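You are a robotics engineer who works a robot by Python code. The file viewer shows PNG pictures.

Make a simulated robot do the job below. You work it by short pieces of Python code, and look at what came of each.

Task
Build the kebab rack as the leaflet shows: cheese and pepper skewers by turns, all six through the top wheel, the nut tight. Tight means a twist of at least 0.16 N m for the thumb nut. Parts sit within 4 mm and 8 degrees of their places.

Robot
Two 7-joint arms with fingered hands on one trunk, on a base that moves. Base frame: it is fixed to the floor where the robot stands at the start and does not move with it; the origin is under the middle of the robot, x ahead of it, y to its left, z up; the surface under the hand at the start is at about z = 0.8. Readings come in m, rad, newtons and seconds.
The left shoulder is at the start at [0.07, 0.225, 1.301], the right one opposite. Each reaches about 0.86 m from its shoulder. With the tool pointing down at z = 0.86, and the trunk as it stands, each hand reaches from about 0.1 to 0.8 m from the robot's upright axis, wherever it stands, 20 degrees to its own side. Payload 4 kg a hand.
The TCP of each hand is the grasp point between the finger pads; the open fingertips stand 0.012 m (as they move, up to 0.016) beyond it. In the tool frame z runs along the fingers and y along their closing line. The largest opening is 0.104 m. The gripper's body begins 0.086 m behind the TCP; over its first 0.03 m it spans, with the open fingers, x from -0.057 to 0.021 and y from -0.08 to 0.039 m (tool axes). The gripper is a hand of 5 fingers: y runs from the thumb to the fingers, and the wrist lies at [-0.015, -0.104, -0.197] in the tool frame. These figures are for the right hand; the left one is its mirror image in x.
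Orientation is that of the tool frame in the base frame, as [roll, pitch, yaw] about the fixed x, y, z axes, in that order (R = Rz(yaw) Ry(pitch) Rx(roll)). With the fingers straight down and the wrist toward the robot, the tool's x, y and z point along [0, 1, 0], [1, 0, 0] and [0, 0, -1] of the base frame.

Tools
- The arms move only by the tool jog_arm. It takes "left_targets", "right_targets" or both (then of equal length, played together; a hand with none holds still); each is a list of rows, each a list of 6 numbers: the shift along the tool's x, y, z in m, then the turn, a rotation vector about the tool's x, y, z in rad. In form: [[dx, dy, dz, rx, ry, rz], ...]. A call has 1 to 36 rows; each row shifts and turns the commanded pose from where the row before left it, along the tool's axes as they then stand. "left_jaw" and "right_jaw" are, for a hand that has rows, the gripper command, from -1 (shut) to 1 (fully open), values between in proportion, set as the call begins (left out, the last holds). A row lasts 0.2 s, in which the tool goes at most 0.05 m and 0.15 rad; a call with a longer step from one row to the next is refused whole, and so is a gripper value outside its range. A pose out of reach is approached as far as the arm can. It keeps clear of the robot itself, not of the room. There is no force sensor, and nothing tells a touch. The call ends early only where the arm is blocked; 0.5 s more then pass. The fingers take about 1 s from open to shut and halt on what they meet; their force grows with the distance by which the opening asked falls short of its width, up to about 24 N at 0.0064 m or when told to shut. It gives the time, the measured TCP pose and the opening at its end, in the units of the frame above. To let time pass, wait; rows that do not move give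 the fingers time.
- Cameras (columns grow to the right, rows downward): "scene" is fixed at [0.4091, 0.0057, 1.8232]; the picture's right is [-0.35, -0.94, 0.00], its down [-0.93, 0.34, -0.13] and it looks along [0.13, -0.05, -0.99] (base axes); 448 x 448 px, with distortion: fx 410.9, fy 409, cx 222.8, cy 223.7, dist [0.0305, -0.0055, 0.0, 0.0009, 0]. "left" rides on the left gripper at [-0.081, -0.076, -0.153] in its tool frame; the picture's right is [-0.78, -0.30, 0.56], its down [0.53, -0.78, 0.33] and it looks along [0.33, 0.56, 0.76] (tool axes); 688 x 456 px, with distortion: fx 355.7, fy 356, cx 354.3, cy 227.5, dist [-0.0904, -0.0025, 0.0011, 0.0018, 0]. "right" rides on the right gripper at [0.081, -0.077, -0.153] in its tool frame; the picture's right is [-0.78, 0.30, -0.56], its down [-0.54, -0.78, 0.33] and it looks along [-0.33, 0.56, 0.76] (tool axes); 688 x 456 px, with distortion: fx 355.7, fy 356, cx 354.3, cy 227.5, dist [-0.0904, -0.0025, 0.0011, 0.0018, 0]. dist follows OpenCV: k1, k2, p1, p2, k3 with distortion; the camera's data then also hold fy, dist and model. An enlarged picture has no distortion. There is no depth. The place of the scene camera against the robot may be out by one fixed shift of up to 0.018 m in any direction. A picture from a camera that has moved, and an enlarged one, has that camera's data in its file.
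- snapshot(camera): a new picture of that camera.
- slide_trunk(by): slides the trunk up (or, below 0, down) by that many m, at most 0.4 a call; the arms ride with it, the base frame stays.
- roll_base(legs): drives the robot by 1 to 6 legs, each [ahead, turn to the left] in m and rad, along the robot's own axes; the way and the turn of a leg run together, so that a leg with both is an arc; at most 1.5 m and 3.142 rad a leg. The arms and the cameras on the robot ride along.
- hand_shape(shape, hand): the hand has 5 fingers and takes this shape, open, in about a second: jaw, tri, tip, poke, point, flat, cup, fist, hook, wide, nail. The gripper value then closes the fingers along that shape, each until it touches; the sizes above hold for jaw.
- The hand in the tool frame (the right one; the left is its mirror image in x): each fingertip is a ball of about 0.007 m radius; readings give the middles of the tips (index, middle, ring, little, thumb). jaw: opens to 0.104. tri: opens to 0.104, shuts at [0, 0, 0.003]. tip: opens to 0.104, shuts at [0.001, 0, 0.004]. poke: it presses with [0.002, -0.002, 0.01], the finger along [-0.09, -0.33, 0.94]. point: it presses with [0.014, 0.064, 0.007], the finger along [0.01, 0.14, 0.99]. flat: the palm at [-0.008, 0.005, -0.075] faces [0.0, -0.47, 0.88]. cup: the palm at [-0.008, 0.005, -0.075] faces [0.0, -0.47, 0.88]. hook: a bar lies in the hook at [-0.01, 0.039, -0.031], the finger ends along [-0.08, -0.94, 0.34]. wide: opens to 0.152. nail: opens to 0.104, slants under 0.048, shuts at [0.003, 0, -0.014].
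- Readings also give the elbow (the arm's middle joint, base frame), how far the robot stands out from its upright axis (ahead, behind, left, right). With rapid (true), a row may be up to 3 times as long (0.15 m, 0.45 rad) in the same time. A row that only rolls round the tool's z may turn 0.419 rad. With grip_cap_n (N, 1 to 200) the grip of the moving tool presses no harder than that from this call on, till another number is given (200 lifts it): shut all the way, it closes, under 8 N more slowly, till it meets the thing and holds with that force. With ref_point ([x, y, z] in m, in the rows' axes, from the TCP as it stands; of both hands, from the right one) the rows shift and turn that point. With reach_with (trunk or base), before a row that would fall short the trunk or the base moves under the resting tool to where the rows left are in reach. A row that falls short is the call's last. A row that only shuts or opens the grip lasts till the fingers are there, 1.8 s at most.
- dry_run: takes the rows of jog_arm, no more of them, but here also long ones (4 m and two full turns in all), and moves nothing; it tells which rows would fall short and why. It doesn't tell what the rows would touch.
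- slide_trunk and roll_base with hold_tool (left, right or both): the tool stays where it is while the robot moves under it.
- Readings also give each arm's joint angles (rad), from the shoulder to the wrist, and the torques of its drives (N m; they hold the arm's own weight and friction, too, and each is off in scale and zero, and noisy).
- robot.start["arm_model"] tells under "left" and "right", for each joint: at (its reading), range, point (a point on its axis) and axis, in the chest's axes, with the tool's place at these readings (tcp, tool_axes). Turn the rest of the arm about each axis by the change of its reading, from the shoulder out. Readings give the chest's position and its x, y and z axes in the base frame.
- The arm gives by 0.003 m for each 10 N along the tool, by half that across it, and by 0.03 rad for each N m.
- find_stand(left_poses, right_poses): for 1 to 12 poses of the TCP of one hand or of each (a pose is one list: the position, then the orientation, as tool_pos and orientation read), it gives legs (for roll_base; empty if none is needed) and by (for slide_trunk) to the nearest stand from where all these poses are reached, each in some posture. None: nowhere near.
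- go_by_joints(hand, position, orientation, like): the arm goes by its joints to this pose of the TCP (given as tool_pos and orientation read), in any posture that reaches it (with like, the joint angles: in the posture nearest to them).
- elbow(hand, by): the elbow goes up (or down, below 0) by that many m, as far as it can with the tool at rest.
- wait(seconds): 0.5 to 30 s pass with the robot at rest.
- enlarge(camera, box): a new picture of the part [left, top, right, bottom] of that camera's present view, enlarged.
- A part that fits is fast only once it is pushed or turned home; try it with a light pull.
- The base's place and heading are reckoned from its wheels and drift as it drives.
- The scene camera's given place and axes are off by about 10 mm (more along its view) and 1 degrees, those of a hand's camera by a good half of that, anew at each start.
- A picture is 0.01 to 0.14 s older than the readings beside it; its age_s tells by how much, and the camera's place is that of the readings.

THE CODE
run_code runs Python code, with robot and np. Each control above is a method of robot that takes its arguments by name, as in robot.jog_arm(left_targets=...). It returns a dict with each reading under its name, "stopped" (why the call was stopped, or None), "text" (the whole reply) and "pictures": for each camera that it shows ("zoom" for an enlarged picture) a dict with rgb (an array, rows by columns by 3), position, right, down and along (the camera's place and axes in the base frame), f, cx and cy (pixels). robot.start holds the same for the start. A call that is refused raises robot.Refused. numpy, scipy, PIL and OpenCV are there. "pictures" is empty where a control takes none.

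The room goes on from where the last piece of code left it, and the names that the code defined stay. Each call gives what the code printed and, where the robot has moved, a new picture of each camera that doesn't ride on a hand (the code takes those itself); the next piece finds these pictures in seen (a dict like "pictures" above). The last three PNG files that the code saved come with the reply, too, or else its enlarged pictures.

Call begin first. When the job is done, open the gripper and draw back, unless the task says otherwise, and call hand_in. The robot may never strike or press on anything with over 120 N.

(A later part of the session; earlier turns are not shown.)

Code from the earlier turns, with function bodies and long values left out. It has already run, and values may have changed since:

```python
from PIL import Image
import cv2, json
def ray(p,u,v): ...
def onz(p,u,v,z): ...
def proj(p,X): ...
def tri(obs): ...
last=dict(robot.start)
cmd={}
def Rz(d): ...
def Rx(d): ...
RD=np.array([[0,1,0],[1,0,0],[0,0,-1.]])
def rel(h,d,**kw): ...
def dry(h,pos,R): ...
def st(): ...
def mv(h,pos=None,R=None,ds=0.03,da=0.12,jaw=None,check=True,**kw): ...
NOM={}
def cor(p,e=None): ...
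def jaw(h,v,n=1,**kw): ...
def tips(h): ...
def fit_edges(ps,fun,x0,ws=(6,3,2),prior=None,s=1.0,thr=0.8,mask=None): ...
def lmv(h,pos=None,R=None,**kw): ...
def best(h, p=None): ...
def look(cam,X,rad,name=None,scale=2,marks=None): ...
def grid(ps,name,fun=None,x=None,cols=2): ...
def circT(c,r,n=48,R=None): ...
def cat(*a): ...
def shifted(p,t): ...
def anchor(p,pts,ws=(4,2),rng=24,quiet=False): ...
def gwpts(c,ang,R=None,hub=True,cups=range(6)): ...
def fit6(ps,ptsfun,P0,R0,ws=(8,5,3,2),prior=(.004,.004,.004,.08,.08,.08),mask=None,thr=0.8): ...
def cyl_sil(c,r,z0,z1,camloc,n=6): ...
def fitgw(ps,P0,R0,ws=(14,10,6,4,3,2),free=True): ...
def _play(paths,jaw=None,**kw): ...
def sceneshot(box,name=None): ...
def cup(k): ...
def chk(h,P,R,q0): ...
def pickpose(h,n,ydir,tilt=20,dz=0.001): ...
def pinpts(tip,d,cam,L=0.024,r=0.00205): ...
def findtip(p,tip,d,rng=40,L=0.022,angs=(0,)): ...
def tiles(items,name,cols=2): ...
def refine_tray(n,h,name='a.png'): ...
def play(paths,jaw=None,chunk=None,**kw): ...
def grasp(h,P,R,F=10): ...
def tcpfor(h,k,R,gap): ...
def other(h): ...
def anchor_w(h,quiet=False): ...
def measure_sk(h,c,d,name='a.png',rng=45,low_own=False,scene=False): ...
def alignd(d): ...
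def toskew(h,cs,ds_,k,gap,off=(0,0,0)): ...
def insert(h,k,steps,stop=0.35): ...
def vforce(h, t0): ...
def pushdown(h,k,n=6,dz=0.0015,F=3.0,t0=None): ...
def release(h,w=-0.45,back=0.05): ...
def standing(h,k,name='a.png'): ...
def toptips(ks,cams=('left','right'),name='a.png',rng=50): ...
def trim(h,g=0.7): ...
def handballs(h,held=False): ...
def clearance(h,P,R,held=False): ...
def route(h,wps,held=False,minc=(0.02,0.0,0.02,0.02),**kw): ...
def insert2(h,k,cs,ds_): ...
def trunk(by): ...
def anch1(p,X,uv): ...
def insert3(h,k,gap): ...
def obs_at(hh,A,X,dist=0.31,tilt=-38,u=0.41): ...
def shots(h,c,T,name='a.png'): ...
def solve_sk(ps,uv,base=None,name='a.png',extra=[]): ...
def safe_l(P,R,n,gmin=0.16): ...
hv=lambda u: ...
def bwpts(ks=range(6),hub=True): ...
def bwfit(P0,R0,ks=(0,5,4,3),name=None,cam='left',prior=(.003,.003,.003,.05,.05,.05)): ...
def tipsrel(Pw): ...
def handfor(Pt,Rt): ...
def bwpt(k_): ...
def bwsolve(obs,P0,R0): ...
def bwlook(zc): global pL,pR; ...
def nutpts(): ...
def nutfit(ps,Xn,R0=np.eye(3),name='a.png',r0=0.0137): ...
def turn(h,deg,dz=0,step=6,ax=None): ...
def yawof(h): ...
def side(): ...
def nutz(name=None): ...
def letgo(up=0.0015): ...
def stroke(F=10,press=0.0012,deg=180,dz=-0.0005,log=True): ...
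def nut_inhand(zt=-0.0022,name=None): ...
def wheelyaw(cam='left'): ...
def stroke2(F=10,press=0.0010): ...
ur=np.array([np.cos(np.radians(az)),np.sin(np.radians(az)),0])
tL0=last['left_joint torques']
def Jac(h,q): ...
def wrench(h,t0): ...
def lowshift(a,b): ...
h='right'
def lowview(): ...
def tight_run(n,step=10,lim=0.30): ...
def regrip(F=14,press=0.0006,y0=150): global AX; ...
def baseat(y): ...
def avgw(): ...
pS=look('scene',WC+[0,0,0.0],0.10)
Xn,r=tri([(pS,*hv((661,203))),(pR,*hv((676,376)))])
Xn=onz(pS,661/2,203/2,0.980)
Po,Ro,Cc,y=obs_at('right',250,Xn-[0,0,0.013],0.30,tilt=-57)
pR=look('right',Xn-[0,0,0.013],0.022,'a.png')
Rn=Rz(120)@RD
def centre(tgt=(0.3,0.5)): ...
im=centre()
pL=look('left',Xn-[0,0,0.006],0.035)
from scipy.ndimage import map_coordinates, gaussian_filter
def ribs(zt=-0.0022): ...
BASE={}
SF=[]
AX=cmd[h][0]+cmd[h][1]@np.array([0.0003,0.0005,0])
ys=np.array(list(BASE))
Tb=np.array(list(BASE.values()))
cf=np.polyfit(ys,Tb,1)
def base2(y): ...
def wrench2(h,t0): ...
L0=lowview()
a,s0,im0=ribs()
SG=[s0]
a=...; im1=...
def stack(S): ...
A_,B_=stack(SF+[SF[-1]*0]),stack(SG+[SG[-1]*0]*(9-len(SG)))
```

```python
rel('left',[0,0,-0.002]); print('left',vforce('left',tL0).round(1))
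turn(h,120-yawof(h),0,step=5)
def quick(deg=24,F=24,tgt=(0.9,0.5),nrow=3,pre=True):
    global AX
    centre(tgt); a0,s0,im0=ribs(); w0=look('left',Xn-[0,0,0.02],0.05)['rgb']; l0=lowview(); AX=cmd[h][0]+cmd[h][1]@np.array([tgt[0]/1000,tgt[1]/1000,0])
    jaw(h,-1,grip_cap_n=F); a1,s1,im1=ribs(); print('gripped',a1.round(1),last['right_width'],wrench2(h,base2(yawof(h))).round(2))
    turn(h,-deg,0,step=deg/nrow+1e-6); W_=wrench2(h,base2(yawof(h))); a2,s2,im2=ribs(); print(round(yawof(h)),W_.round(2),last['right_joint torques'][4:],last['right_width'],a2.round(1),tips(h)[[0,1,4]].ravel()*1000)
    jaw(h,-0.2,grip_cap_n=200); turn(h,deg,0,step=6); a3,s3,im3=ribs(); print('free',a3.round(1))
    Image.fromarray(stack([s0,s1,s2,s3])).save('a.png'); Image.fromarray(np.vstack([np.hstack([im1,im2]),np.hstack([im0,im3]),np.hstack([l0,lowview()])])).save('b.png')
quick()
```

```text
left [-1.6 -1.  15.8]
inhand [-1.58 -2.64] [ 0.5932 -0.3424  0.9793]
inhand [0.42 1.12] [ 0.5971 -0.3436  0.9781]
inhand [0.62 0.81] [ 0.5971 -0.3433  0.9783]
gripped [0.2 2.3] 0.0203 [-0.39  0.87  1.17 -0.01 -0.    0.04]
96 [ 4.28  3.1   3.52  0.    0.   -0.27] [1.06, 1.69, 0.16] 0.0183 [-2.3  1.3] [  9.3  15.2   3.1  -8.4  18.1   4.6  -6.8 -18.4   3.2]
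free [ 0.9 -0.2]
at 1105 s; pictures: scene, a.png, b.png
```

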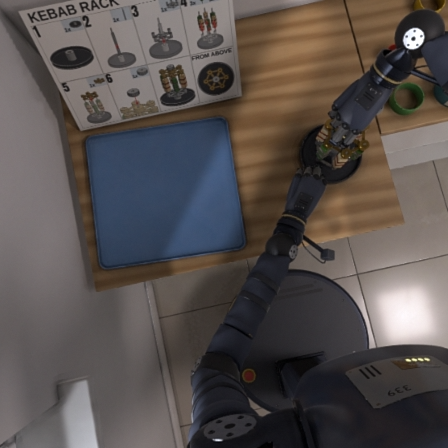

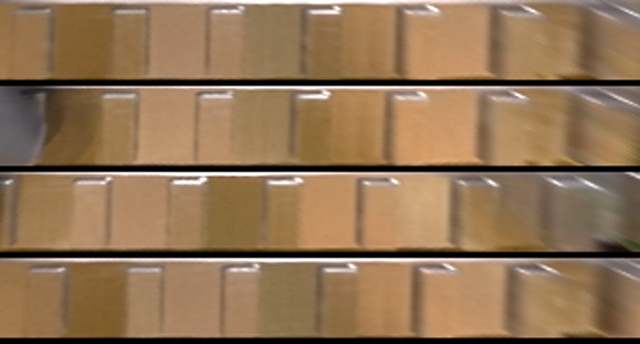

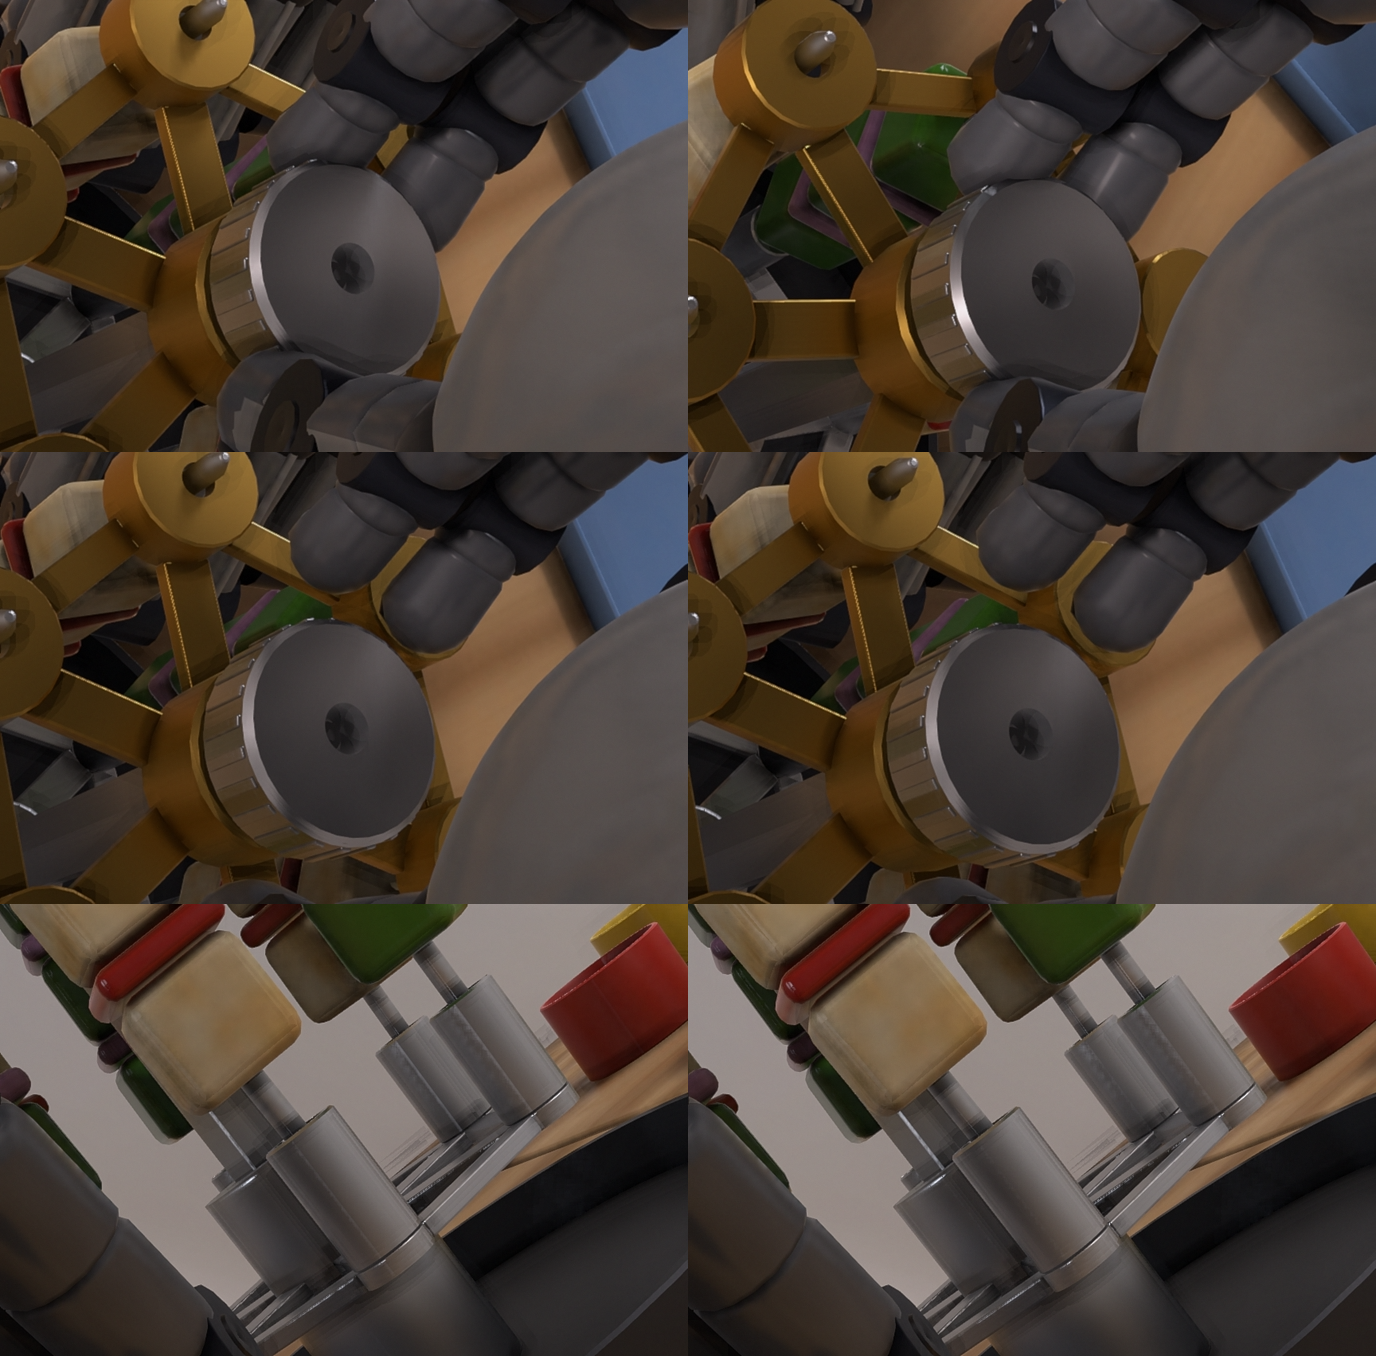

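```python
quick(deg=27,tgt=(1.9,0.8),nrow=4)
```

```text
inhand [ 0.94 -0.2 ] [ 0.5975 -0.3421  0.977 ]
inhand [1.78 1.34] [ 0.5979 -0.3429  0.9773]
inhand [1.87 1.19] [ 0.5978 -0.3427  0.9774]
gripped [2.3 2.6] 0.0227 [-0.11  0.28 -0.29  0.    0.    0.01]
93 [-2.78  1.29  3.33  0.    0.   -0.07] [1.48, 0.06, 0.24] 0.0204 [3.4 1.5] [  9.6  17.5   3.1  -8.6  14.9   1.3  -3.8 -16.9   2.5]
free [2.3 0.5]
at 1112 s; pictures: scene, a.png, b.png
```

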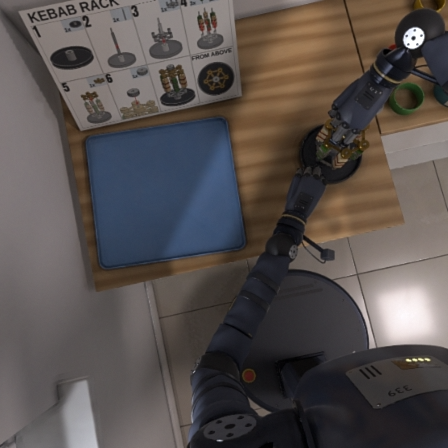

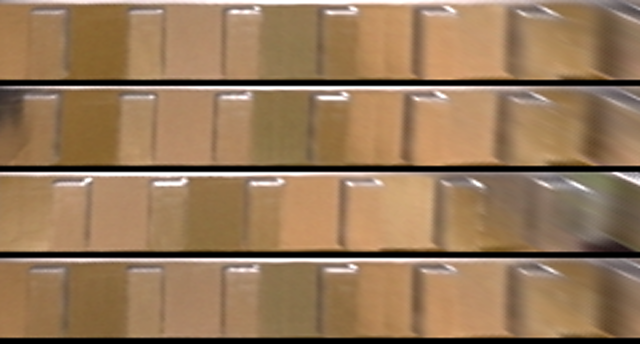

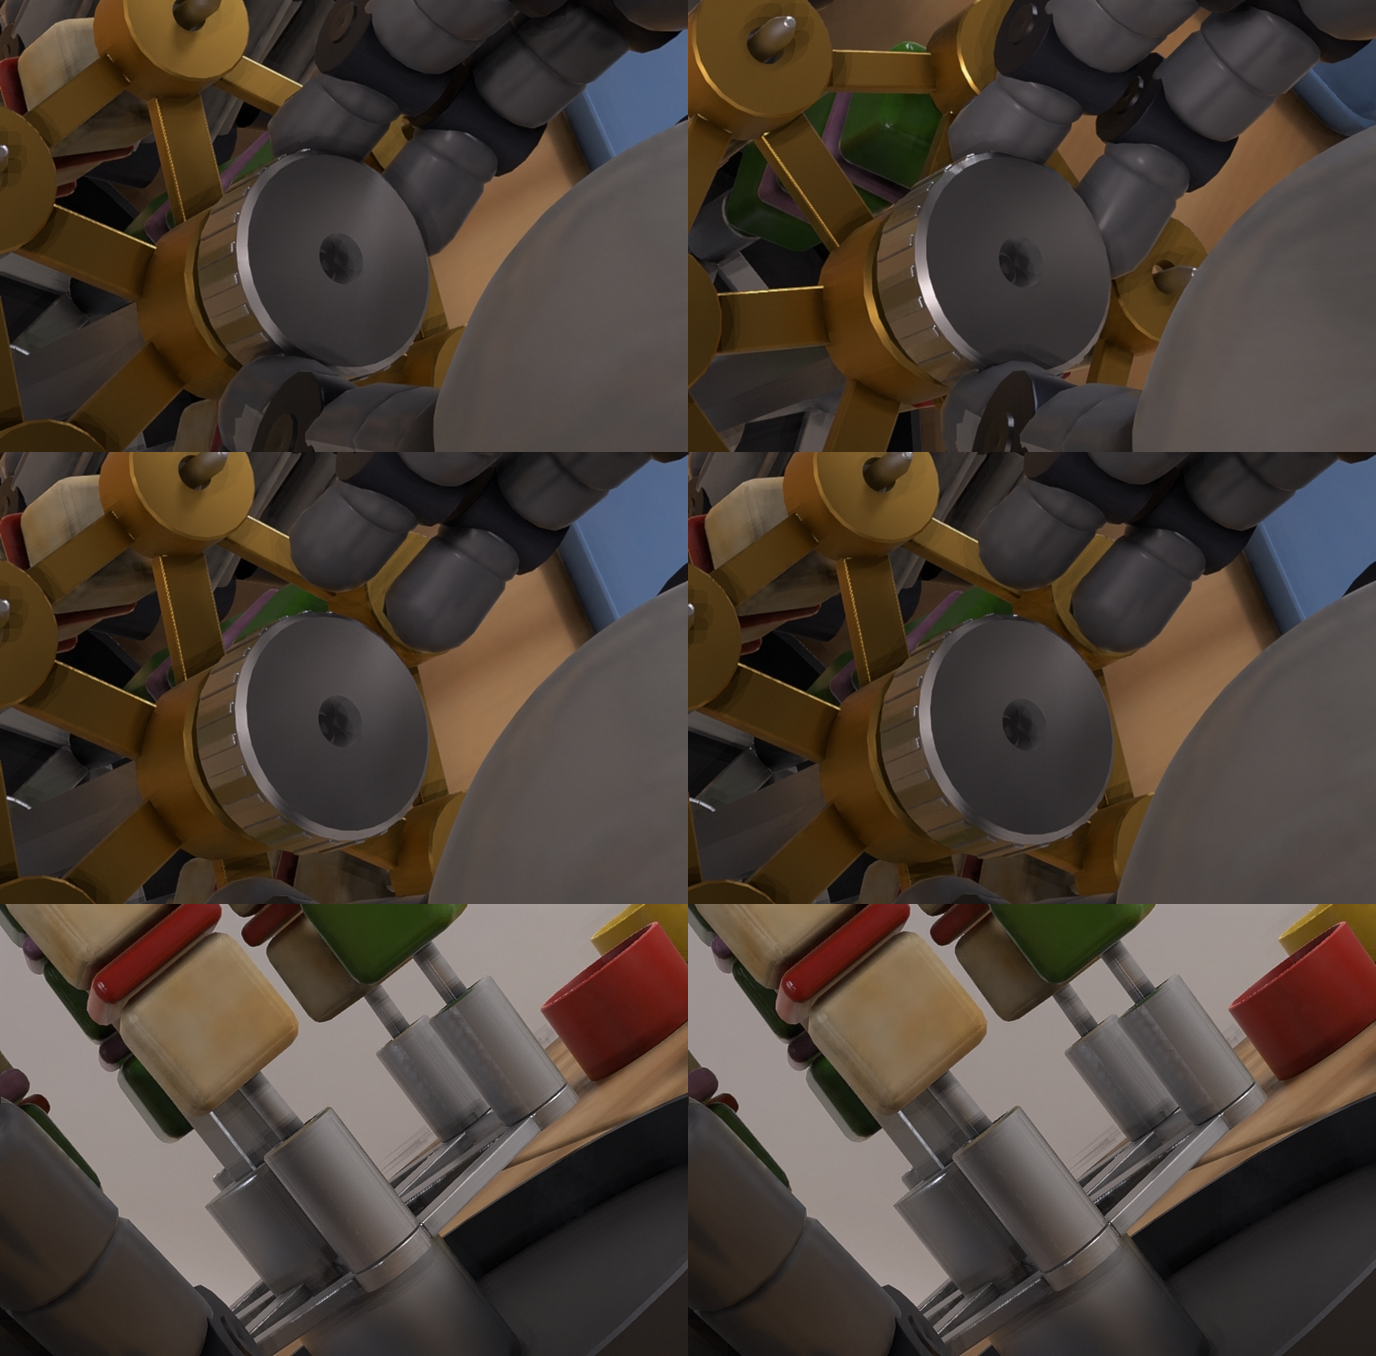

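```python
def quick2(deg=24,F=200,tgt=(0.6,0.5),nrow=3):
    global AX
    centre(tgt); a0,s0,im0=ribs(); AX=cmd[h][0]+cmd[h][1]@np.array([tgt[0]/1000,tgt[1]/1000,0])
    jaw(h,-1,grip_cap_n=F); a1,s1,im1=ribs(); print(' gripped',a1.round(1),last['right_width'])
    turn(h,-deg,-0.0007,step=deg/nrow+1e-6); W_=wrench2(h,base2(yawof(h))); a2,s2,im2=ribs(); print(' ',round(yawof(h)),W_.round(2),last['right_joint torques'][4:],last['right_width'],a2.round(1),tips(h)[[0,1,4],0]*1000)
    turn(h,-4,0,step=4.1); W_=wrench2(h,base2(yawof(h))); a2,s2,im2=ribs(); print(' ',round(yawof(h)),W_.round(2),last['right_joint torques'][4:],last['right_width'],a2.round(1),tips(h)[[0,1,4],0]*1000)
    jaw(h,-0.2,grip_cap_n=200); turn(h,deg+4,0.0007,step=6); a3,s3,im3=ribs(); return s0,s3,im2
trim(h,1.0); mv(h,[cmd[h][0][0],cmd[h][0][1],0.9788],Rz(120)@RD); l0=lowview(); S_=[];I_=[]
for tg in ((0.6,0.5),(0.0,0.5),(0.9,0.0)):
    s0,s3,im=quick2(tgt=tg); S_+=[s0,s3]; I_.append(im)
Image.fromarray(stack(S_)).save('a.png'); Image.fromarray(np.vstack([np.hstack(I_[:2]),np.hstack([l0,lowview()])])).save('b.png')
```

```text
inhand [ 2.26 -0.03] [ 0.5985 -0.342   0.979 ]
inhand [1.27 0.17] [ 0.5973 -0.3431  0.9791]
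inhand [0.32 0.93] [ 0.5967 -0.3435  0.9792]
 gripped [0.8 0.6] 0.0247
  96 [ 3.22  2.    0.21  0.    0.   -0.36] [0.62, 1.34, 0.23] 0.0196 [-1.1  0.9] [ 9.5 -9.3 -5.6]
  92 [ 2.35  1.79 -0.26 -0.   -0.   -0.37] [0.57, 1.18, 0.27] 0.02 [-0.3  1.1] [  9.4 -10.   -4.7]
inhand [ 0.27 -0.66] [ 0.5961 -0.3429  0.9791]
inhand [-0.44  1.25] [ 0.5967 -0.3448  0.979 ]
inhand [0.02 0.5 ] [ 0.5966 -0.3436  0.9797]
 gripped [ 0.4 -1.4] 0.0267
  96 [ 3.44  0.54  0.12  0.   -0.   -0.14] [0.36, 1.14, 0.03] 0.0206 [-1.3  0.4] [ 8.2 -8.5 -5.4]
  92 [ 2.79 -0.1  -0.64 -0.    0.   -0.31] [0.17, 1.01, 0.19] 0.0199 [-1.6  0.8] [ 8.2 -9.8 -5.4]
inhand [0.11 1.12] [ 0.5974 -0.3447  0.98  ]
inhand [ 0.87 -0.43] [ 0.597  -0.3428  0.9786]
 gripped [1.6 0.9] 0.0207
  96 [ 2.65  2.03  1.67 -0.   -0.   -0.2 ] [0.77, 1.18, 0.14] 0.0199 [-1.3  0.7] [10.3 -8.5 -5. ]
  92 [ 1.34  2.37  1.02 -0.   -0.   -0.32] [0.88, 1.06, 0.29] 0.0192 [-1.2  0.9] [10.3 -9.1 -5. ]
at 1135 s; pictures: scene, a.png, b.png
```

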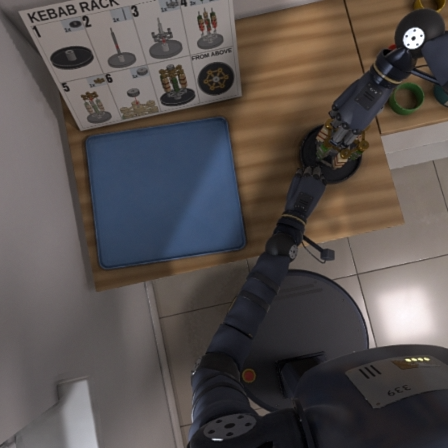

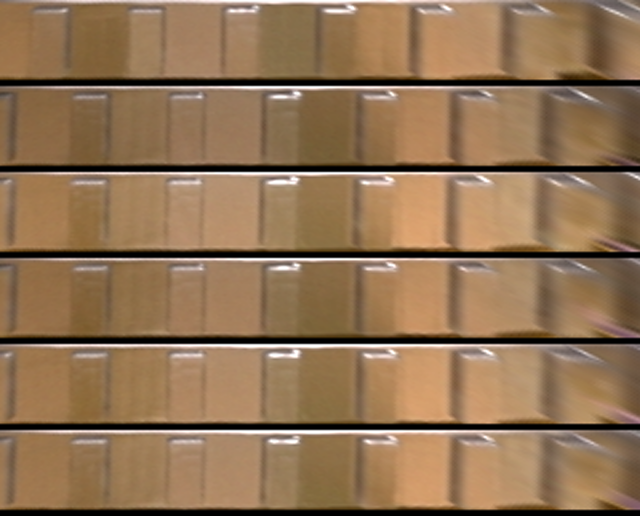

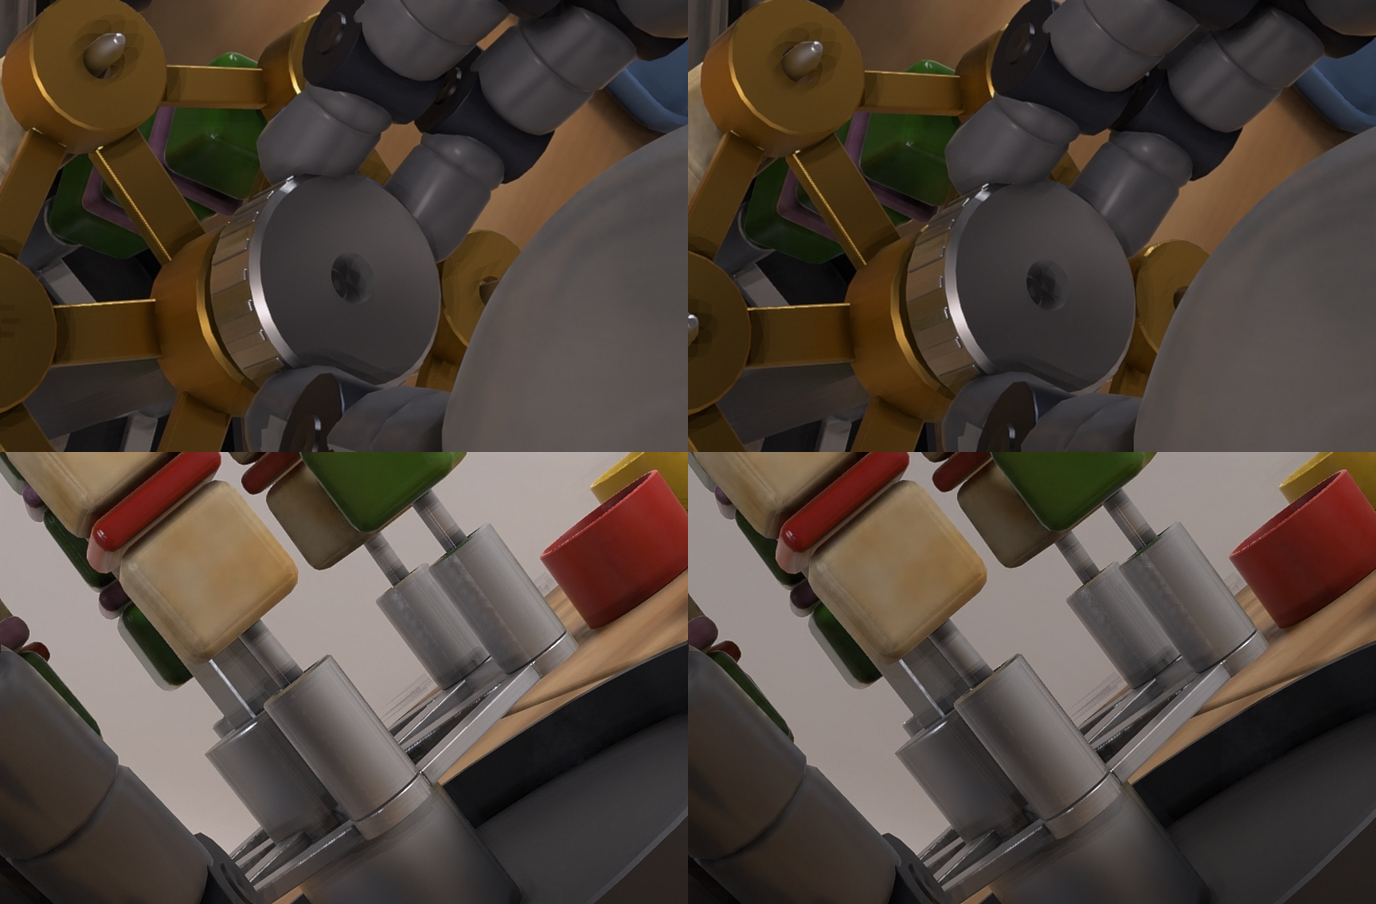

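```python
rel(h,[0,0,0.04],ds=0.01); trim(h,1.0)
g='left'; rel(g,[0,0,0.008],ds=0.002); trim(g,1.0); rel(g,ur*0.002+[0,0,0.018],ds=0.005); print(lmv(g,cmd[g][0]+ur*0.04+[0,0,0.03],ds=0.01))
Xc=np.array([0.595,-0.343,0.90])
Po,Ro,Cc,y=obs_at('right',235,Xc,0.34,tilt=-40); print(Po,clearance('right',Po,Ro))
print(route(h,[([0.59,-0.45,1.04],Rz(90)@RD@Rx(-15)),(Po,Ro)]))
Po,Ro,Cc,y=obs_at('left',120,Xc,0.34,tilt=-40); print(Po,clearance('left',Po,Ro))
print(safe_l(Po,Ro,3,gmin=0.15)); st()
pS=look('scene',Xc,0.11,'a.png'); pR=look('right',Xc,0.11,'b.png'); pL=look('left',Xc,0.11,'c.png')
```

```text
True
[ 0.5756 -0.5083  0.9824] [0.0845 0.1309 0.7786 1.    ]
True
[ 0.5923 -0.1766  0.9824] [0.0771 0.1309 0.2392 0.2543]
tuck [0.2608, 0.1925, 1.0152] -> [0.232, 0.1381, 0.9916]
True
left [ 0.5921 -0.1785  0.9786] err [-0.206  -1.9412 -3.7588] [ 0.1787  0.0958 -0.0199] w 0.0001 
   q [0.042, 0.267, -0.216, 1.895, 1.194, -0.819, -0.887] elb [0.232, 0.1381, 0.9916]
right [ 0.5742 -0.5061  0.9815] err [-1.4238  2.2314 -0.8588] [ 0.4061  0.3477 -0.3309] w 0.0421 
   q [0.394, 0.991, -0.595, 1.37, 2.513, -0.958, -1.67] elb [0.1705, -0.6671, 1.1433]
t 1147.6 chest [0.0861, -0.1525, 1.3105] [0.0882, -0.1522, -0.152] [0.581, 0.27, 0.372, 0.569]
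at 1148 s; pictures: scene, a.png, b.png, c.png
```

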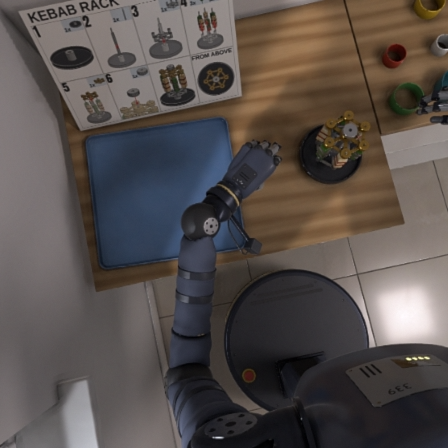

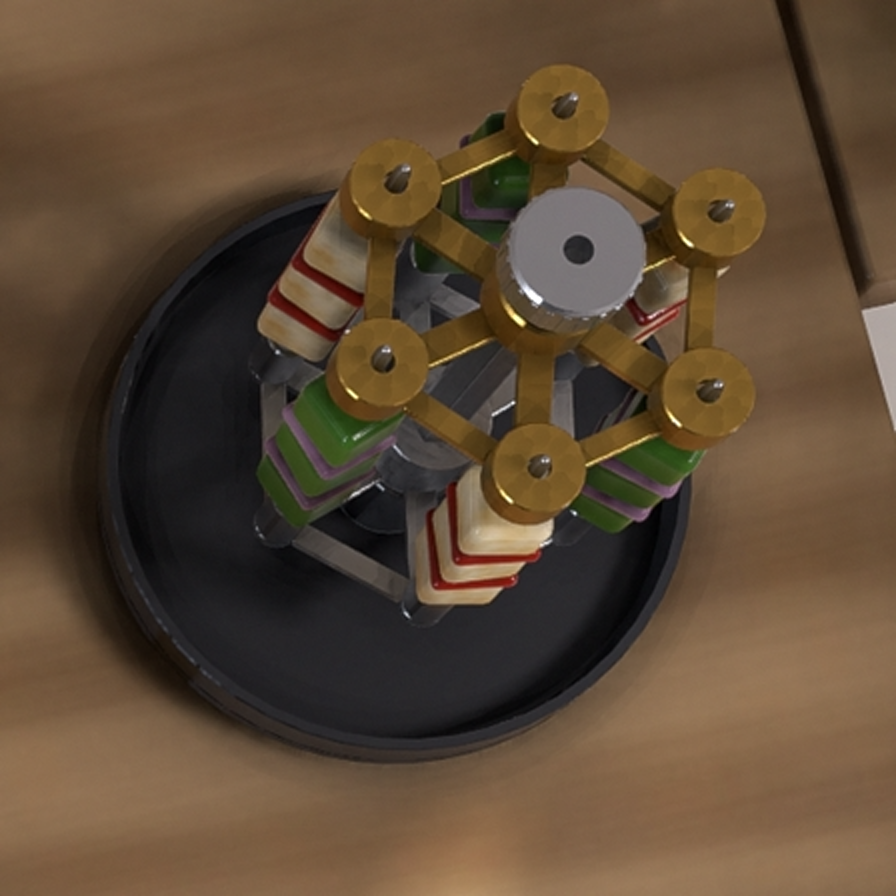

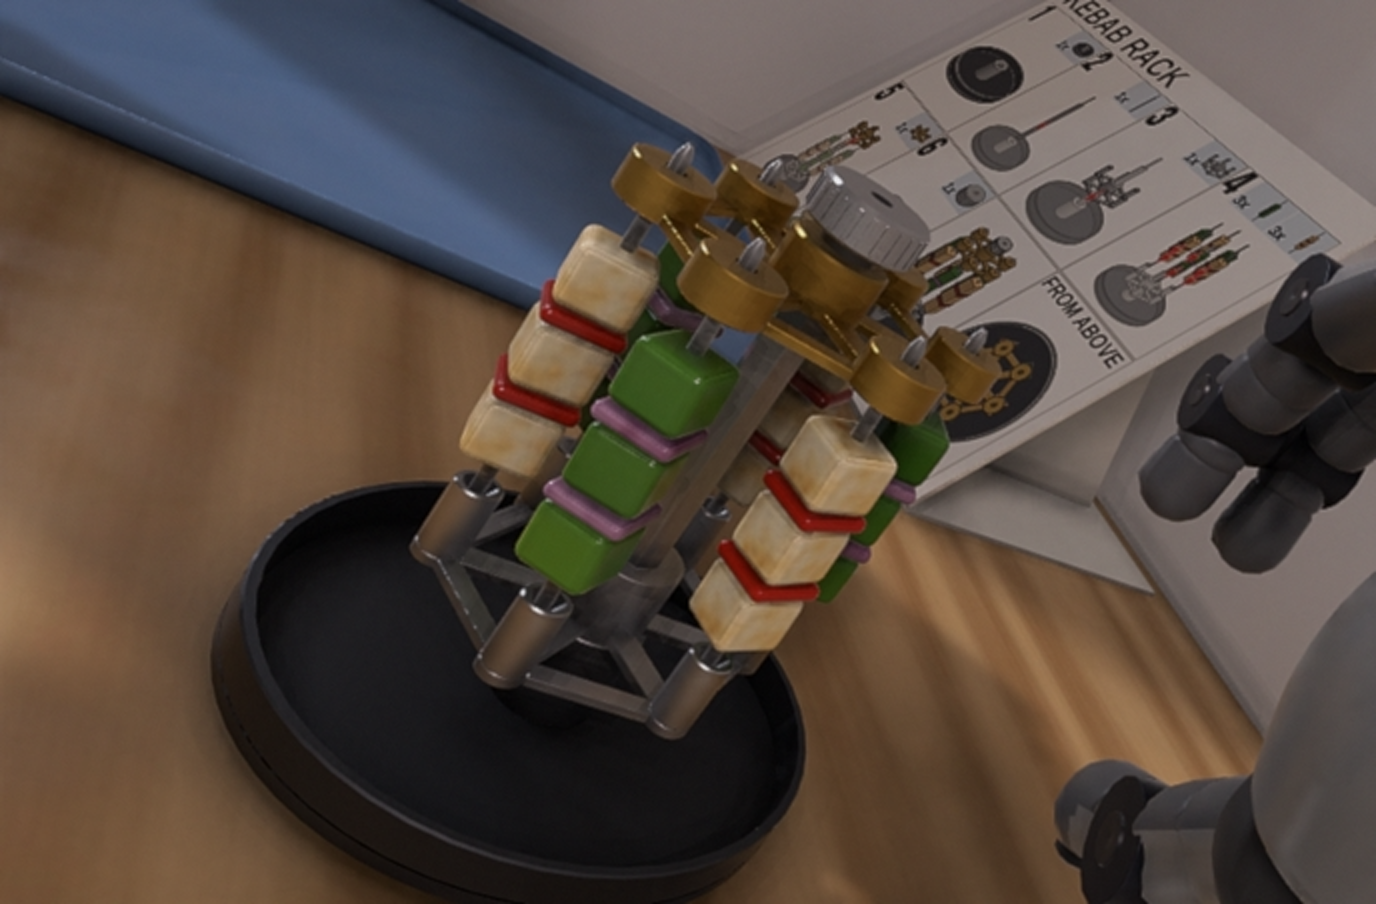

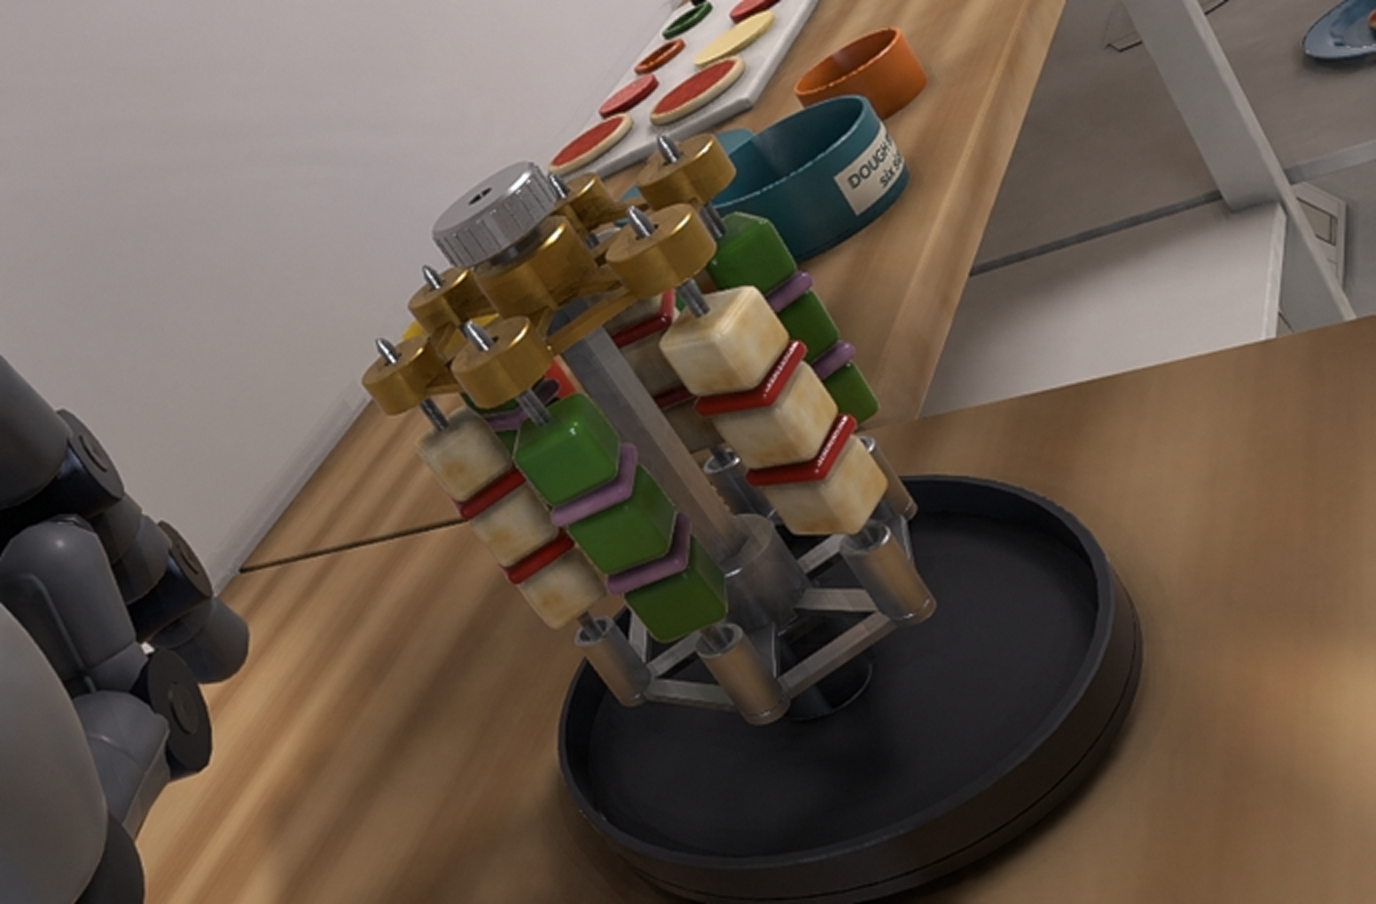

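```python
Xn,r=tri([(pS,*hv((578,249))),(pR,*hv((882,198))),(pL,*hv((481,195)))]); print('nut top',Xn,np.round(np.array(r)*1000,1))
X0,T0=cat(*[circT(bwpt(k_),0.0100,28) for k_ in range(6)])
pt=[look('scene',Xn-[0,0,0.02],0.065),look('right',Xn-[0,0,0.02],0.055),look('left',Xn-[0,0,0.02],0.055)]
P0=Xn-[0,0,0.0205]; R0_=Rz(-21.5)
pt=[shifted(p,anchor(p,(X0@R0_.T+P0,T0@R0_.T),rng=15,quiet=True)*0) for p in pt]
Pt_,Rt_,q,fun,x=fit6(pt,(X0,T0),P0,R0_,ws=(10,6,3,2)); print('top wheel',Pt_,q,'tilt',np.degrees(Rt_[:2,2]).round(2),'yaw',np.degrees(np.arctan2(Rt_[1,0],Rt_[0,0]))); grid(pt,'a.png',fun,x)
def fd(x,p): return cat(circT(np.array([x[0],x[1],x[2]]),x[3],90),circT(np.array([x[0],x[1],x[2]]),x[3]-0.003,90))
c0=onz(pS,398/2,465/2,0.82); print(c0)
xd,q,_=fit_edges([pS,pR,pL],fd,[c0[0],c0[1],0.82,0.075],ws=(8,5,3,2),prior=[.003,.003,.003,.002],thr=0.5); print('dish',xd,q); grid([pS,pR,pL],'b.png',fd,xd)
pw=[look('right',[xd[0],xd[1],0.864],0.055),look('left',[xd[0],xd[1],0.864],0.055)]
Xg,Tg=gwpts(np.zeros(3),0,hub=False)
Pg_,Rg_,q,fun,x=fit6(pw,(Xg,Tg),np.array([xd[0],xd[1],0.864]),Rz(-19.5),ws=(10,6,3,2)); print('low wheel',Pg_,q,'tilt',np.degrees(Rg_[:2,2]).round(2),'yaw',np.degrees(np.arctan2(Rg_[1,0],Rg_[0,0]))); grid(pw,'c.png',fun,x)
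```

```text
nut top [ 0.5964 -0.3437  0.9813] [0.6 0.4 0.4]
top wheel [ 0.5959 -0.3434  0.9595] (356, 0.4640063132624645, 0.7724719101123596) tilt [-0.04  0.1 ] yaw -25.76621434455794
[ 0.5968 -0.3442  0.82  ]
dish [ 0.5967 -0.3438  0.8194  0.0759] (403, 0.7465146235454366, 0.6377171215880894)
low wheel [ 0.5967 -0.343   0.8625] (232, 0.6566582603882885, 0.6982758620689655) tilt [-0.22  0.21] yaw -19.19173259971199
at 1148 s; pictures: a.png, b.png, c.png
```

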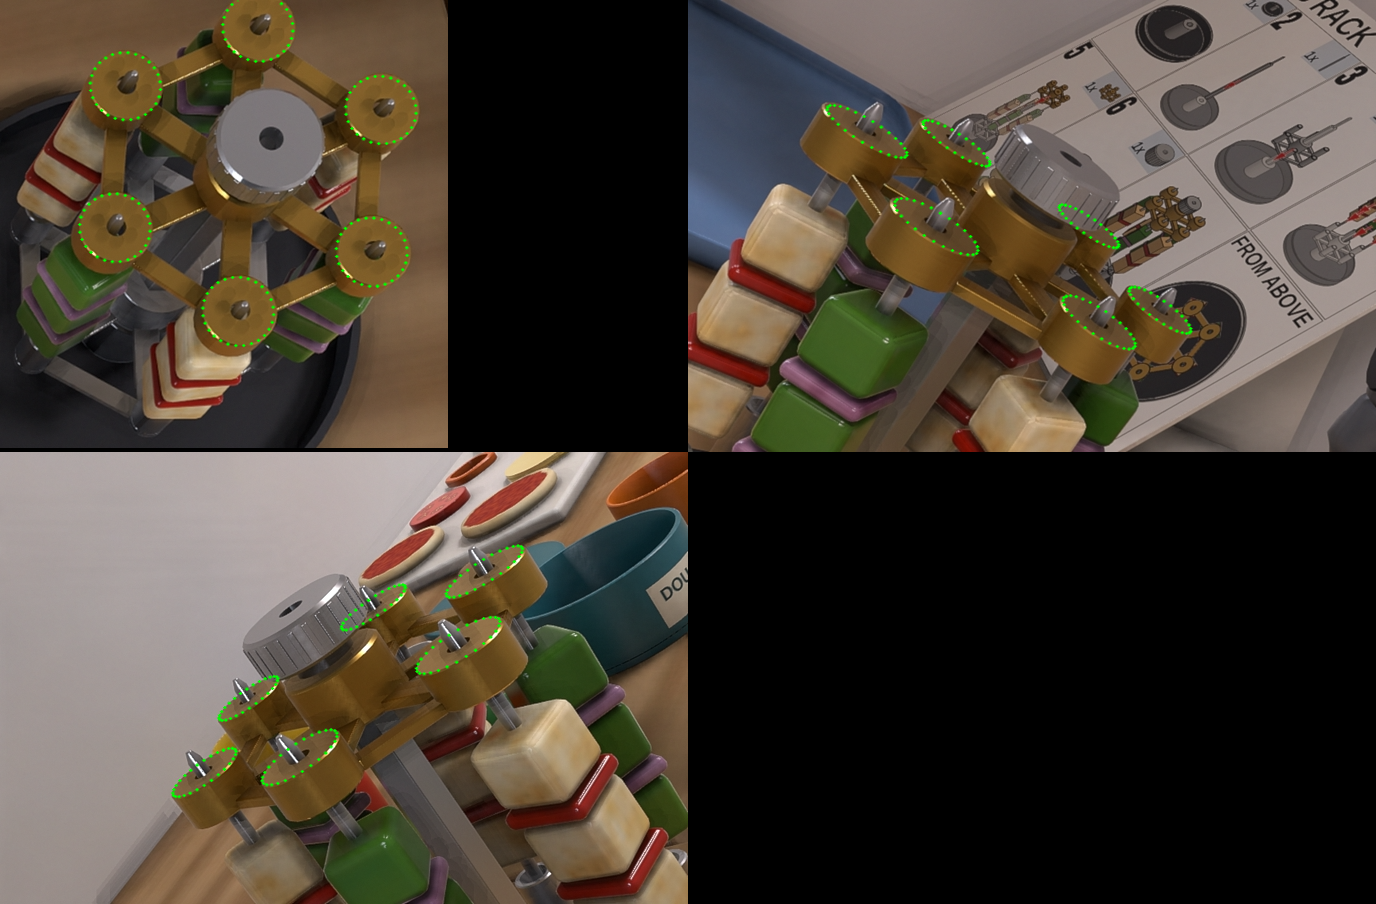

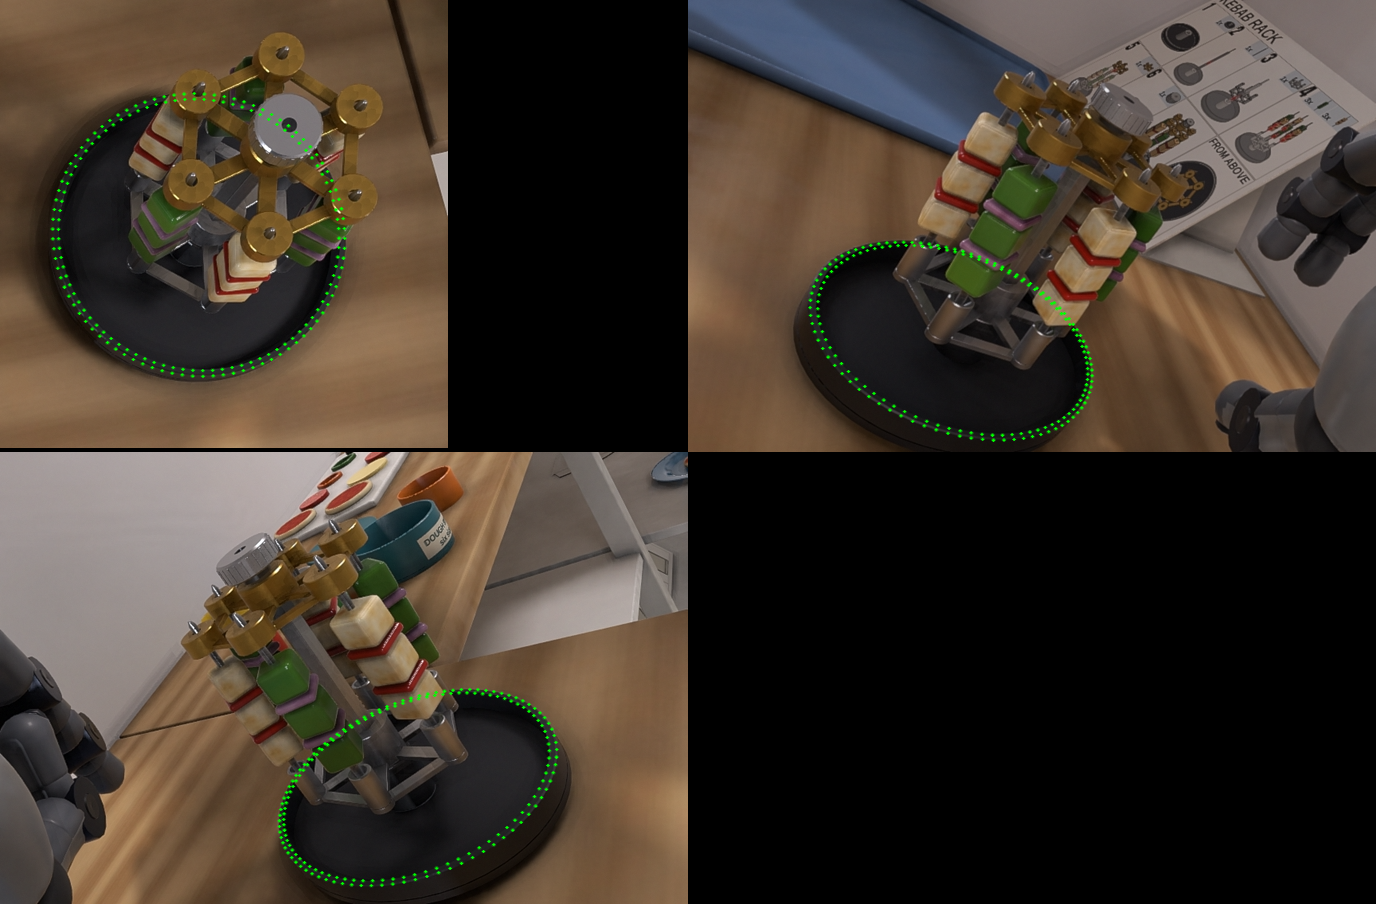

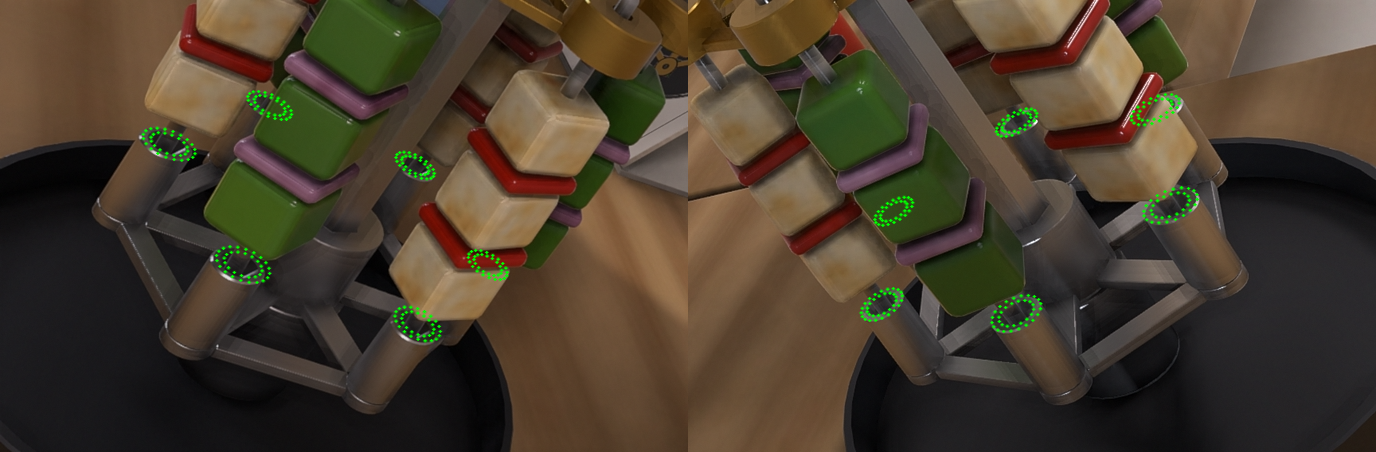

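```python
import inspect
from PIL import Image
s=st()
print({k:(v if not isinstance(v,dict) else '...') for k,v in s.items() if k not in ('text','pictures')} if isinstance(s,dict) else s)
pl=robot.snapshot(camera='left'); pr=robot.snapshot(camera='right')
Image.fromarray(pl['pictures']['left']['rgb']).save('l.png')
Image.fromarray(pr['pictures']['right']['rgb']).save('r.png')
```

```text
left [ 0.5921 -0.1785  0.9786] err [-0.206  -1.9412 -3.7588] [ 0.1787  0.0958 -0.0199] w 0.0001 
   q [0.042, 0.267, -0.216, 1.895, 1.194, -0.819, -0.887] elb [0.232, 0.1381, 0.9916]
right [ 0.5742 -0.5061  0.9815] err [-1.4238  2.2314 -0.8588] [ 0.4061  0.3477 -0.3309] w 0.0421 
   q [0.394, 0.991, -0.595, 1.37, 2.513, -0.958, -1.67] elb [0.1705, -0.6671, 1.1433]
t 1147.6 chest [0.0861, -0.1525, 1.3105] [0.0882, -0.1522, -0.152] [0.581, 0.27, 0.372, 0.569]
None
at 1148 s; pictures: l.png, r.png
```

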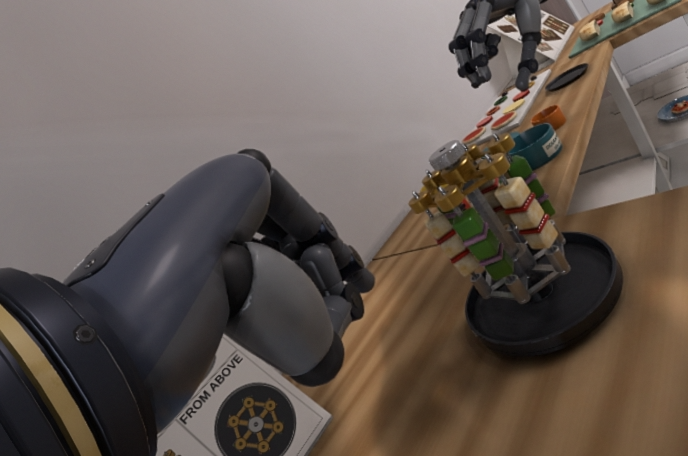

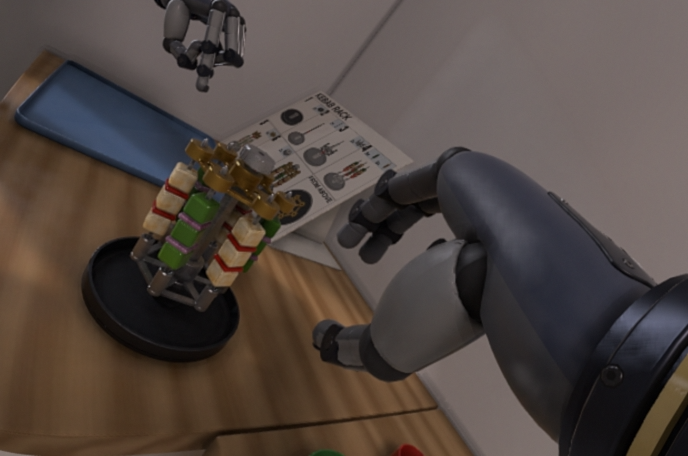

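```python
a=robot.enlarge(camera='left',box=[380,100,640,360]); Image.fromarray(a['pictures']['zoom']['rgb']).save('l.png')
a=robot.enlarge(camera='right',box=[70,110,330,370]); Image.fromarray(a['pictures']['zoom']['rgb']).save('r.png')
a=robot.enlarge(camera='right',box=[230,80,420,270]); Image.fromarray(a['pictures']['zoom']['rgb']).save('r2.png')
```

```text
at 1148 s; pictures: l.png, r.png, r2.png
```

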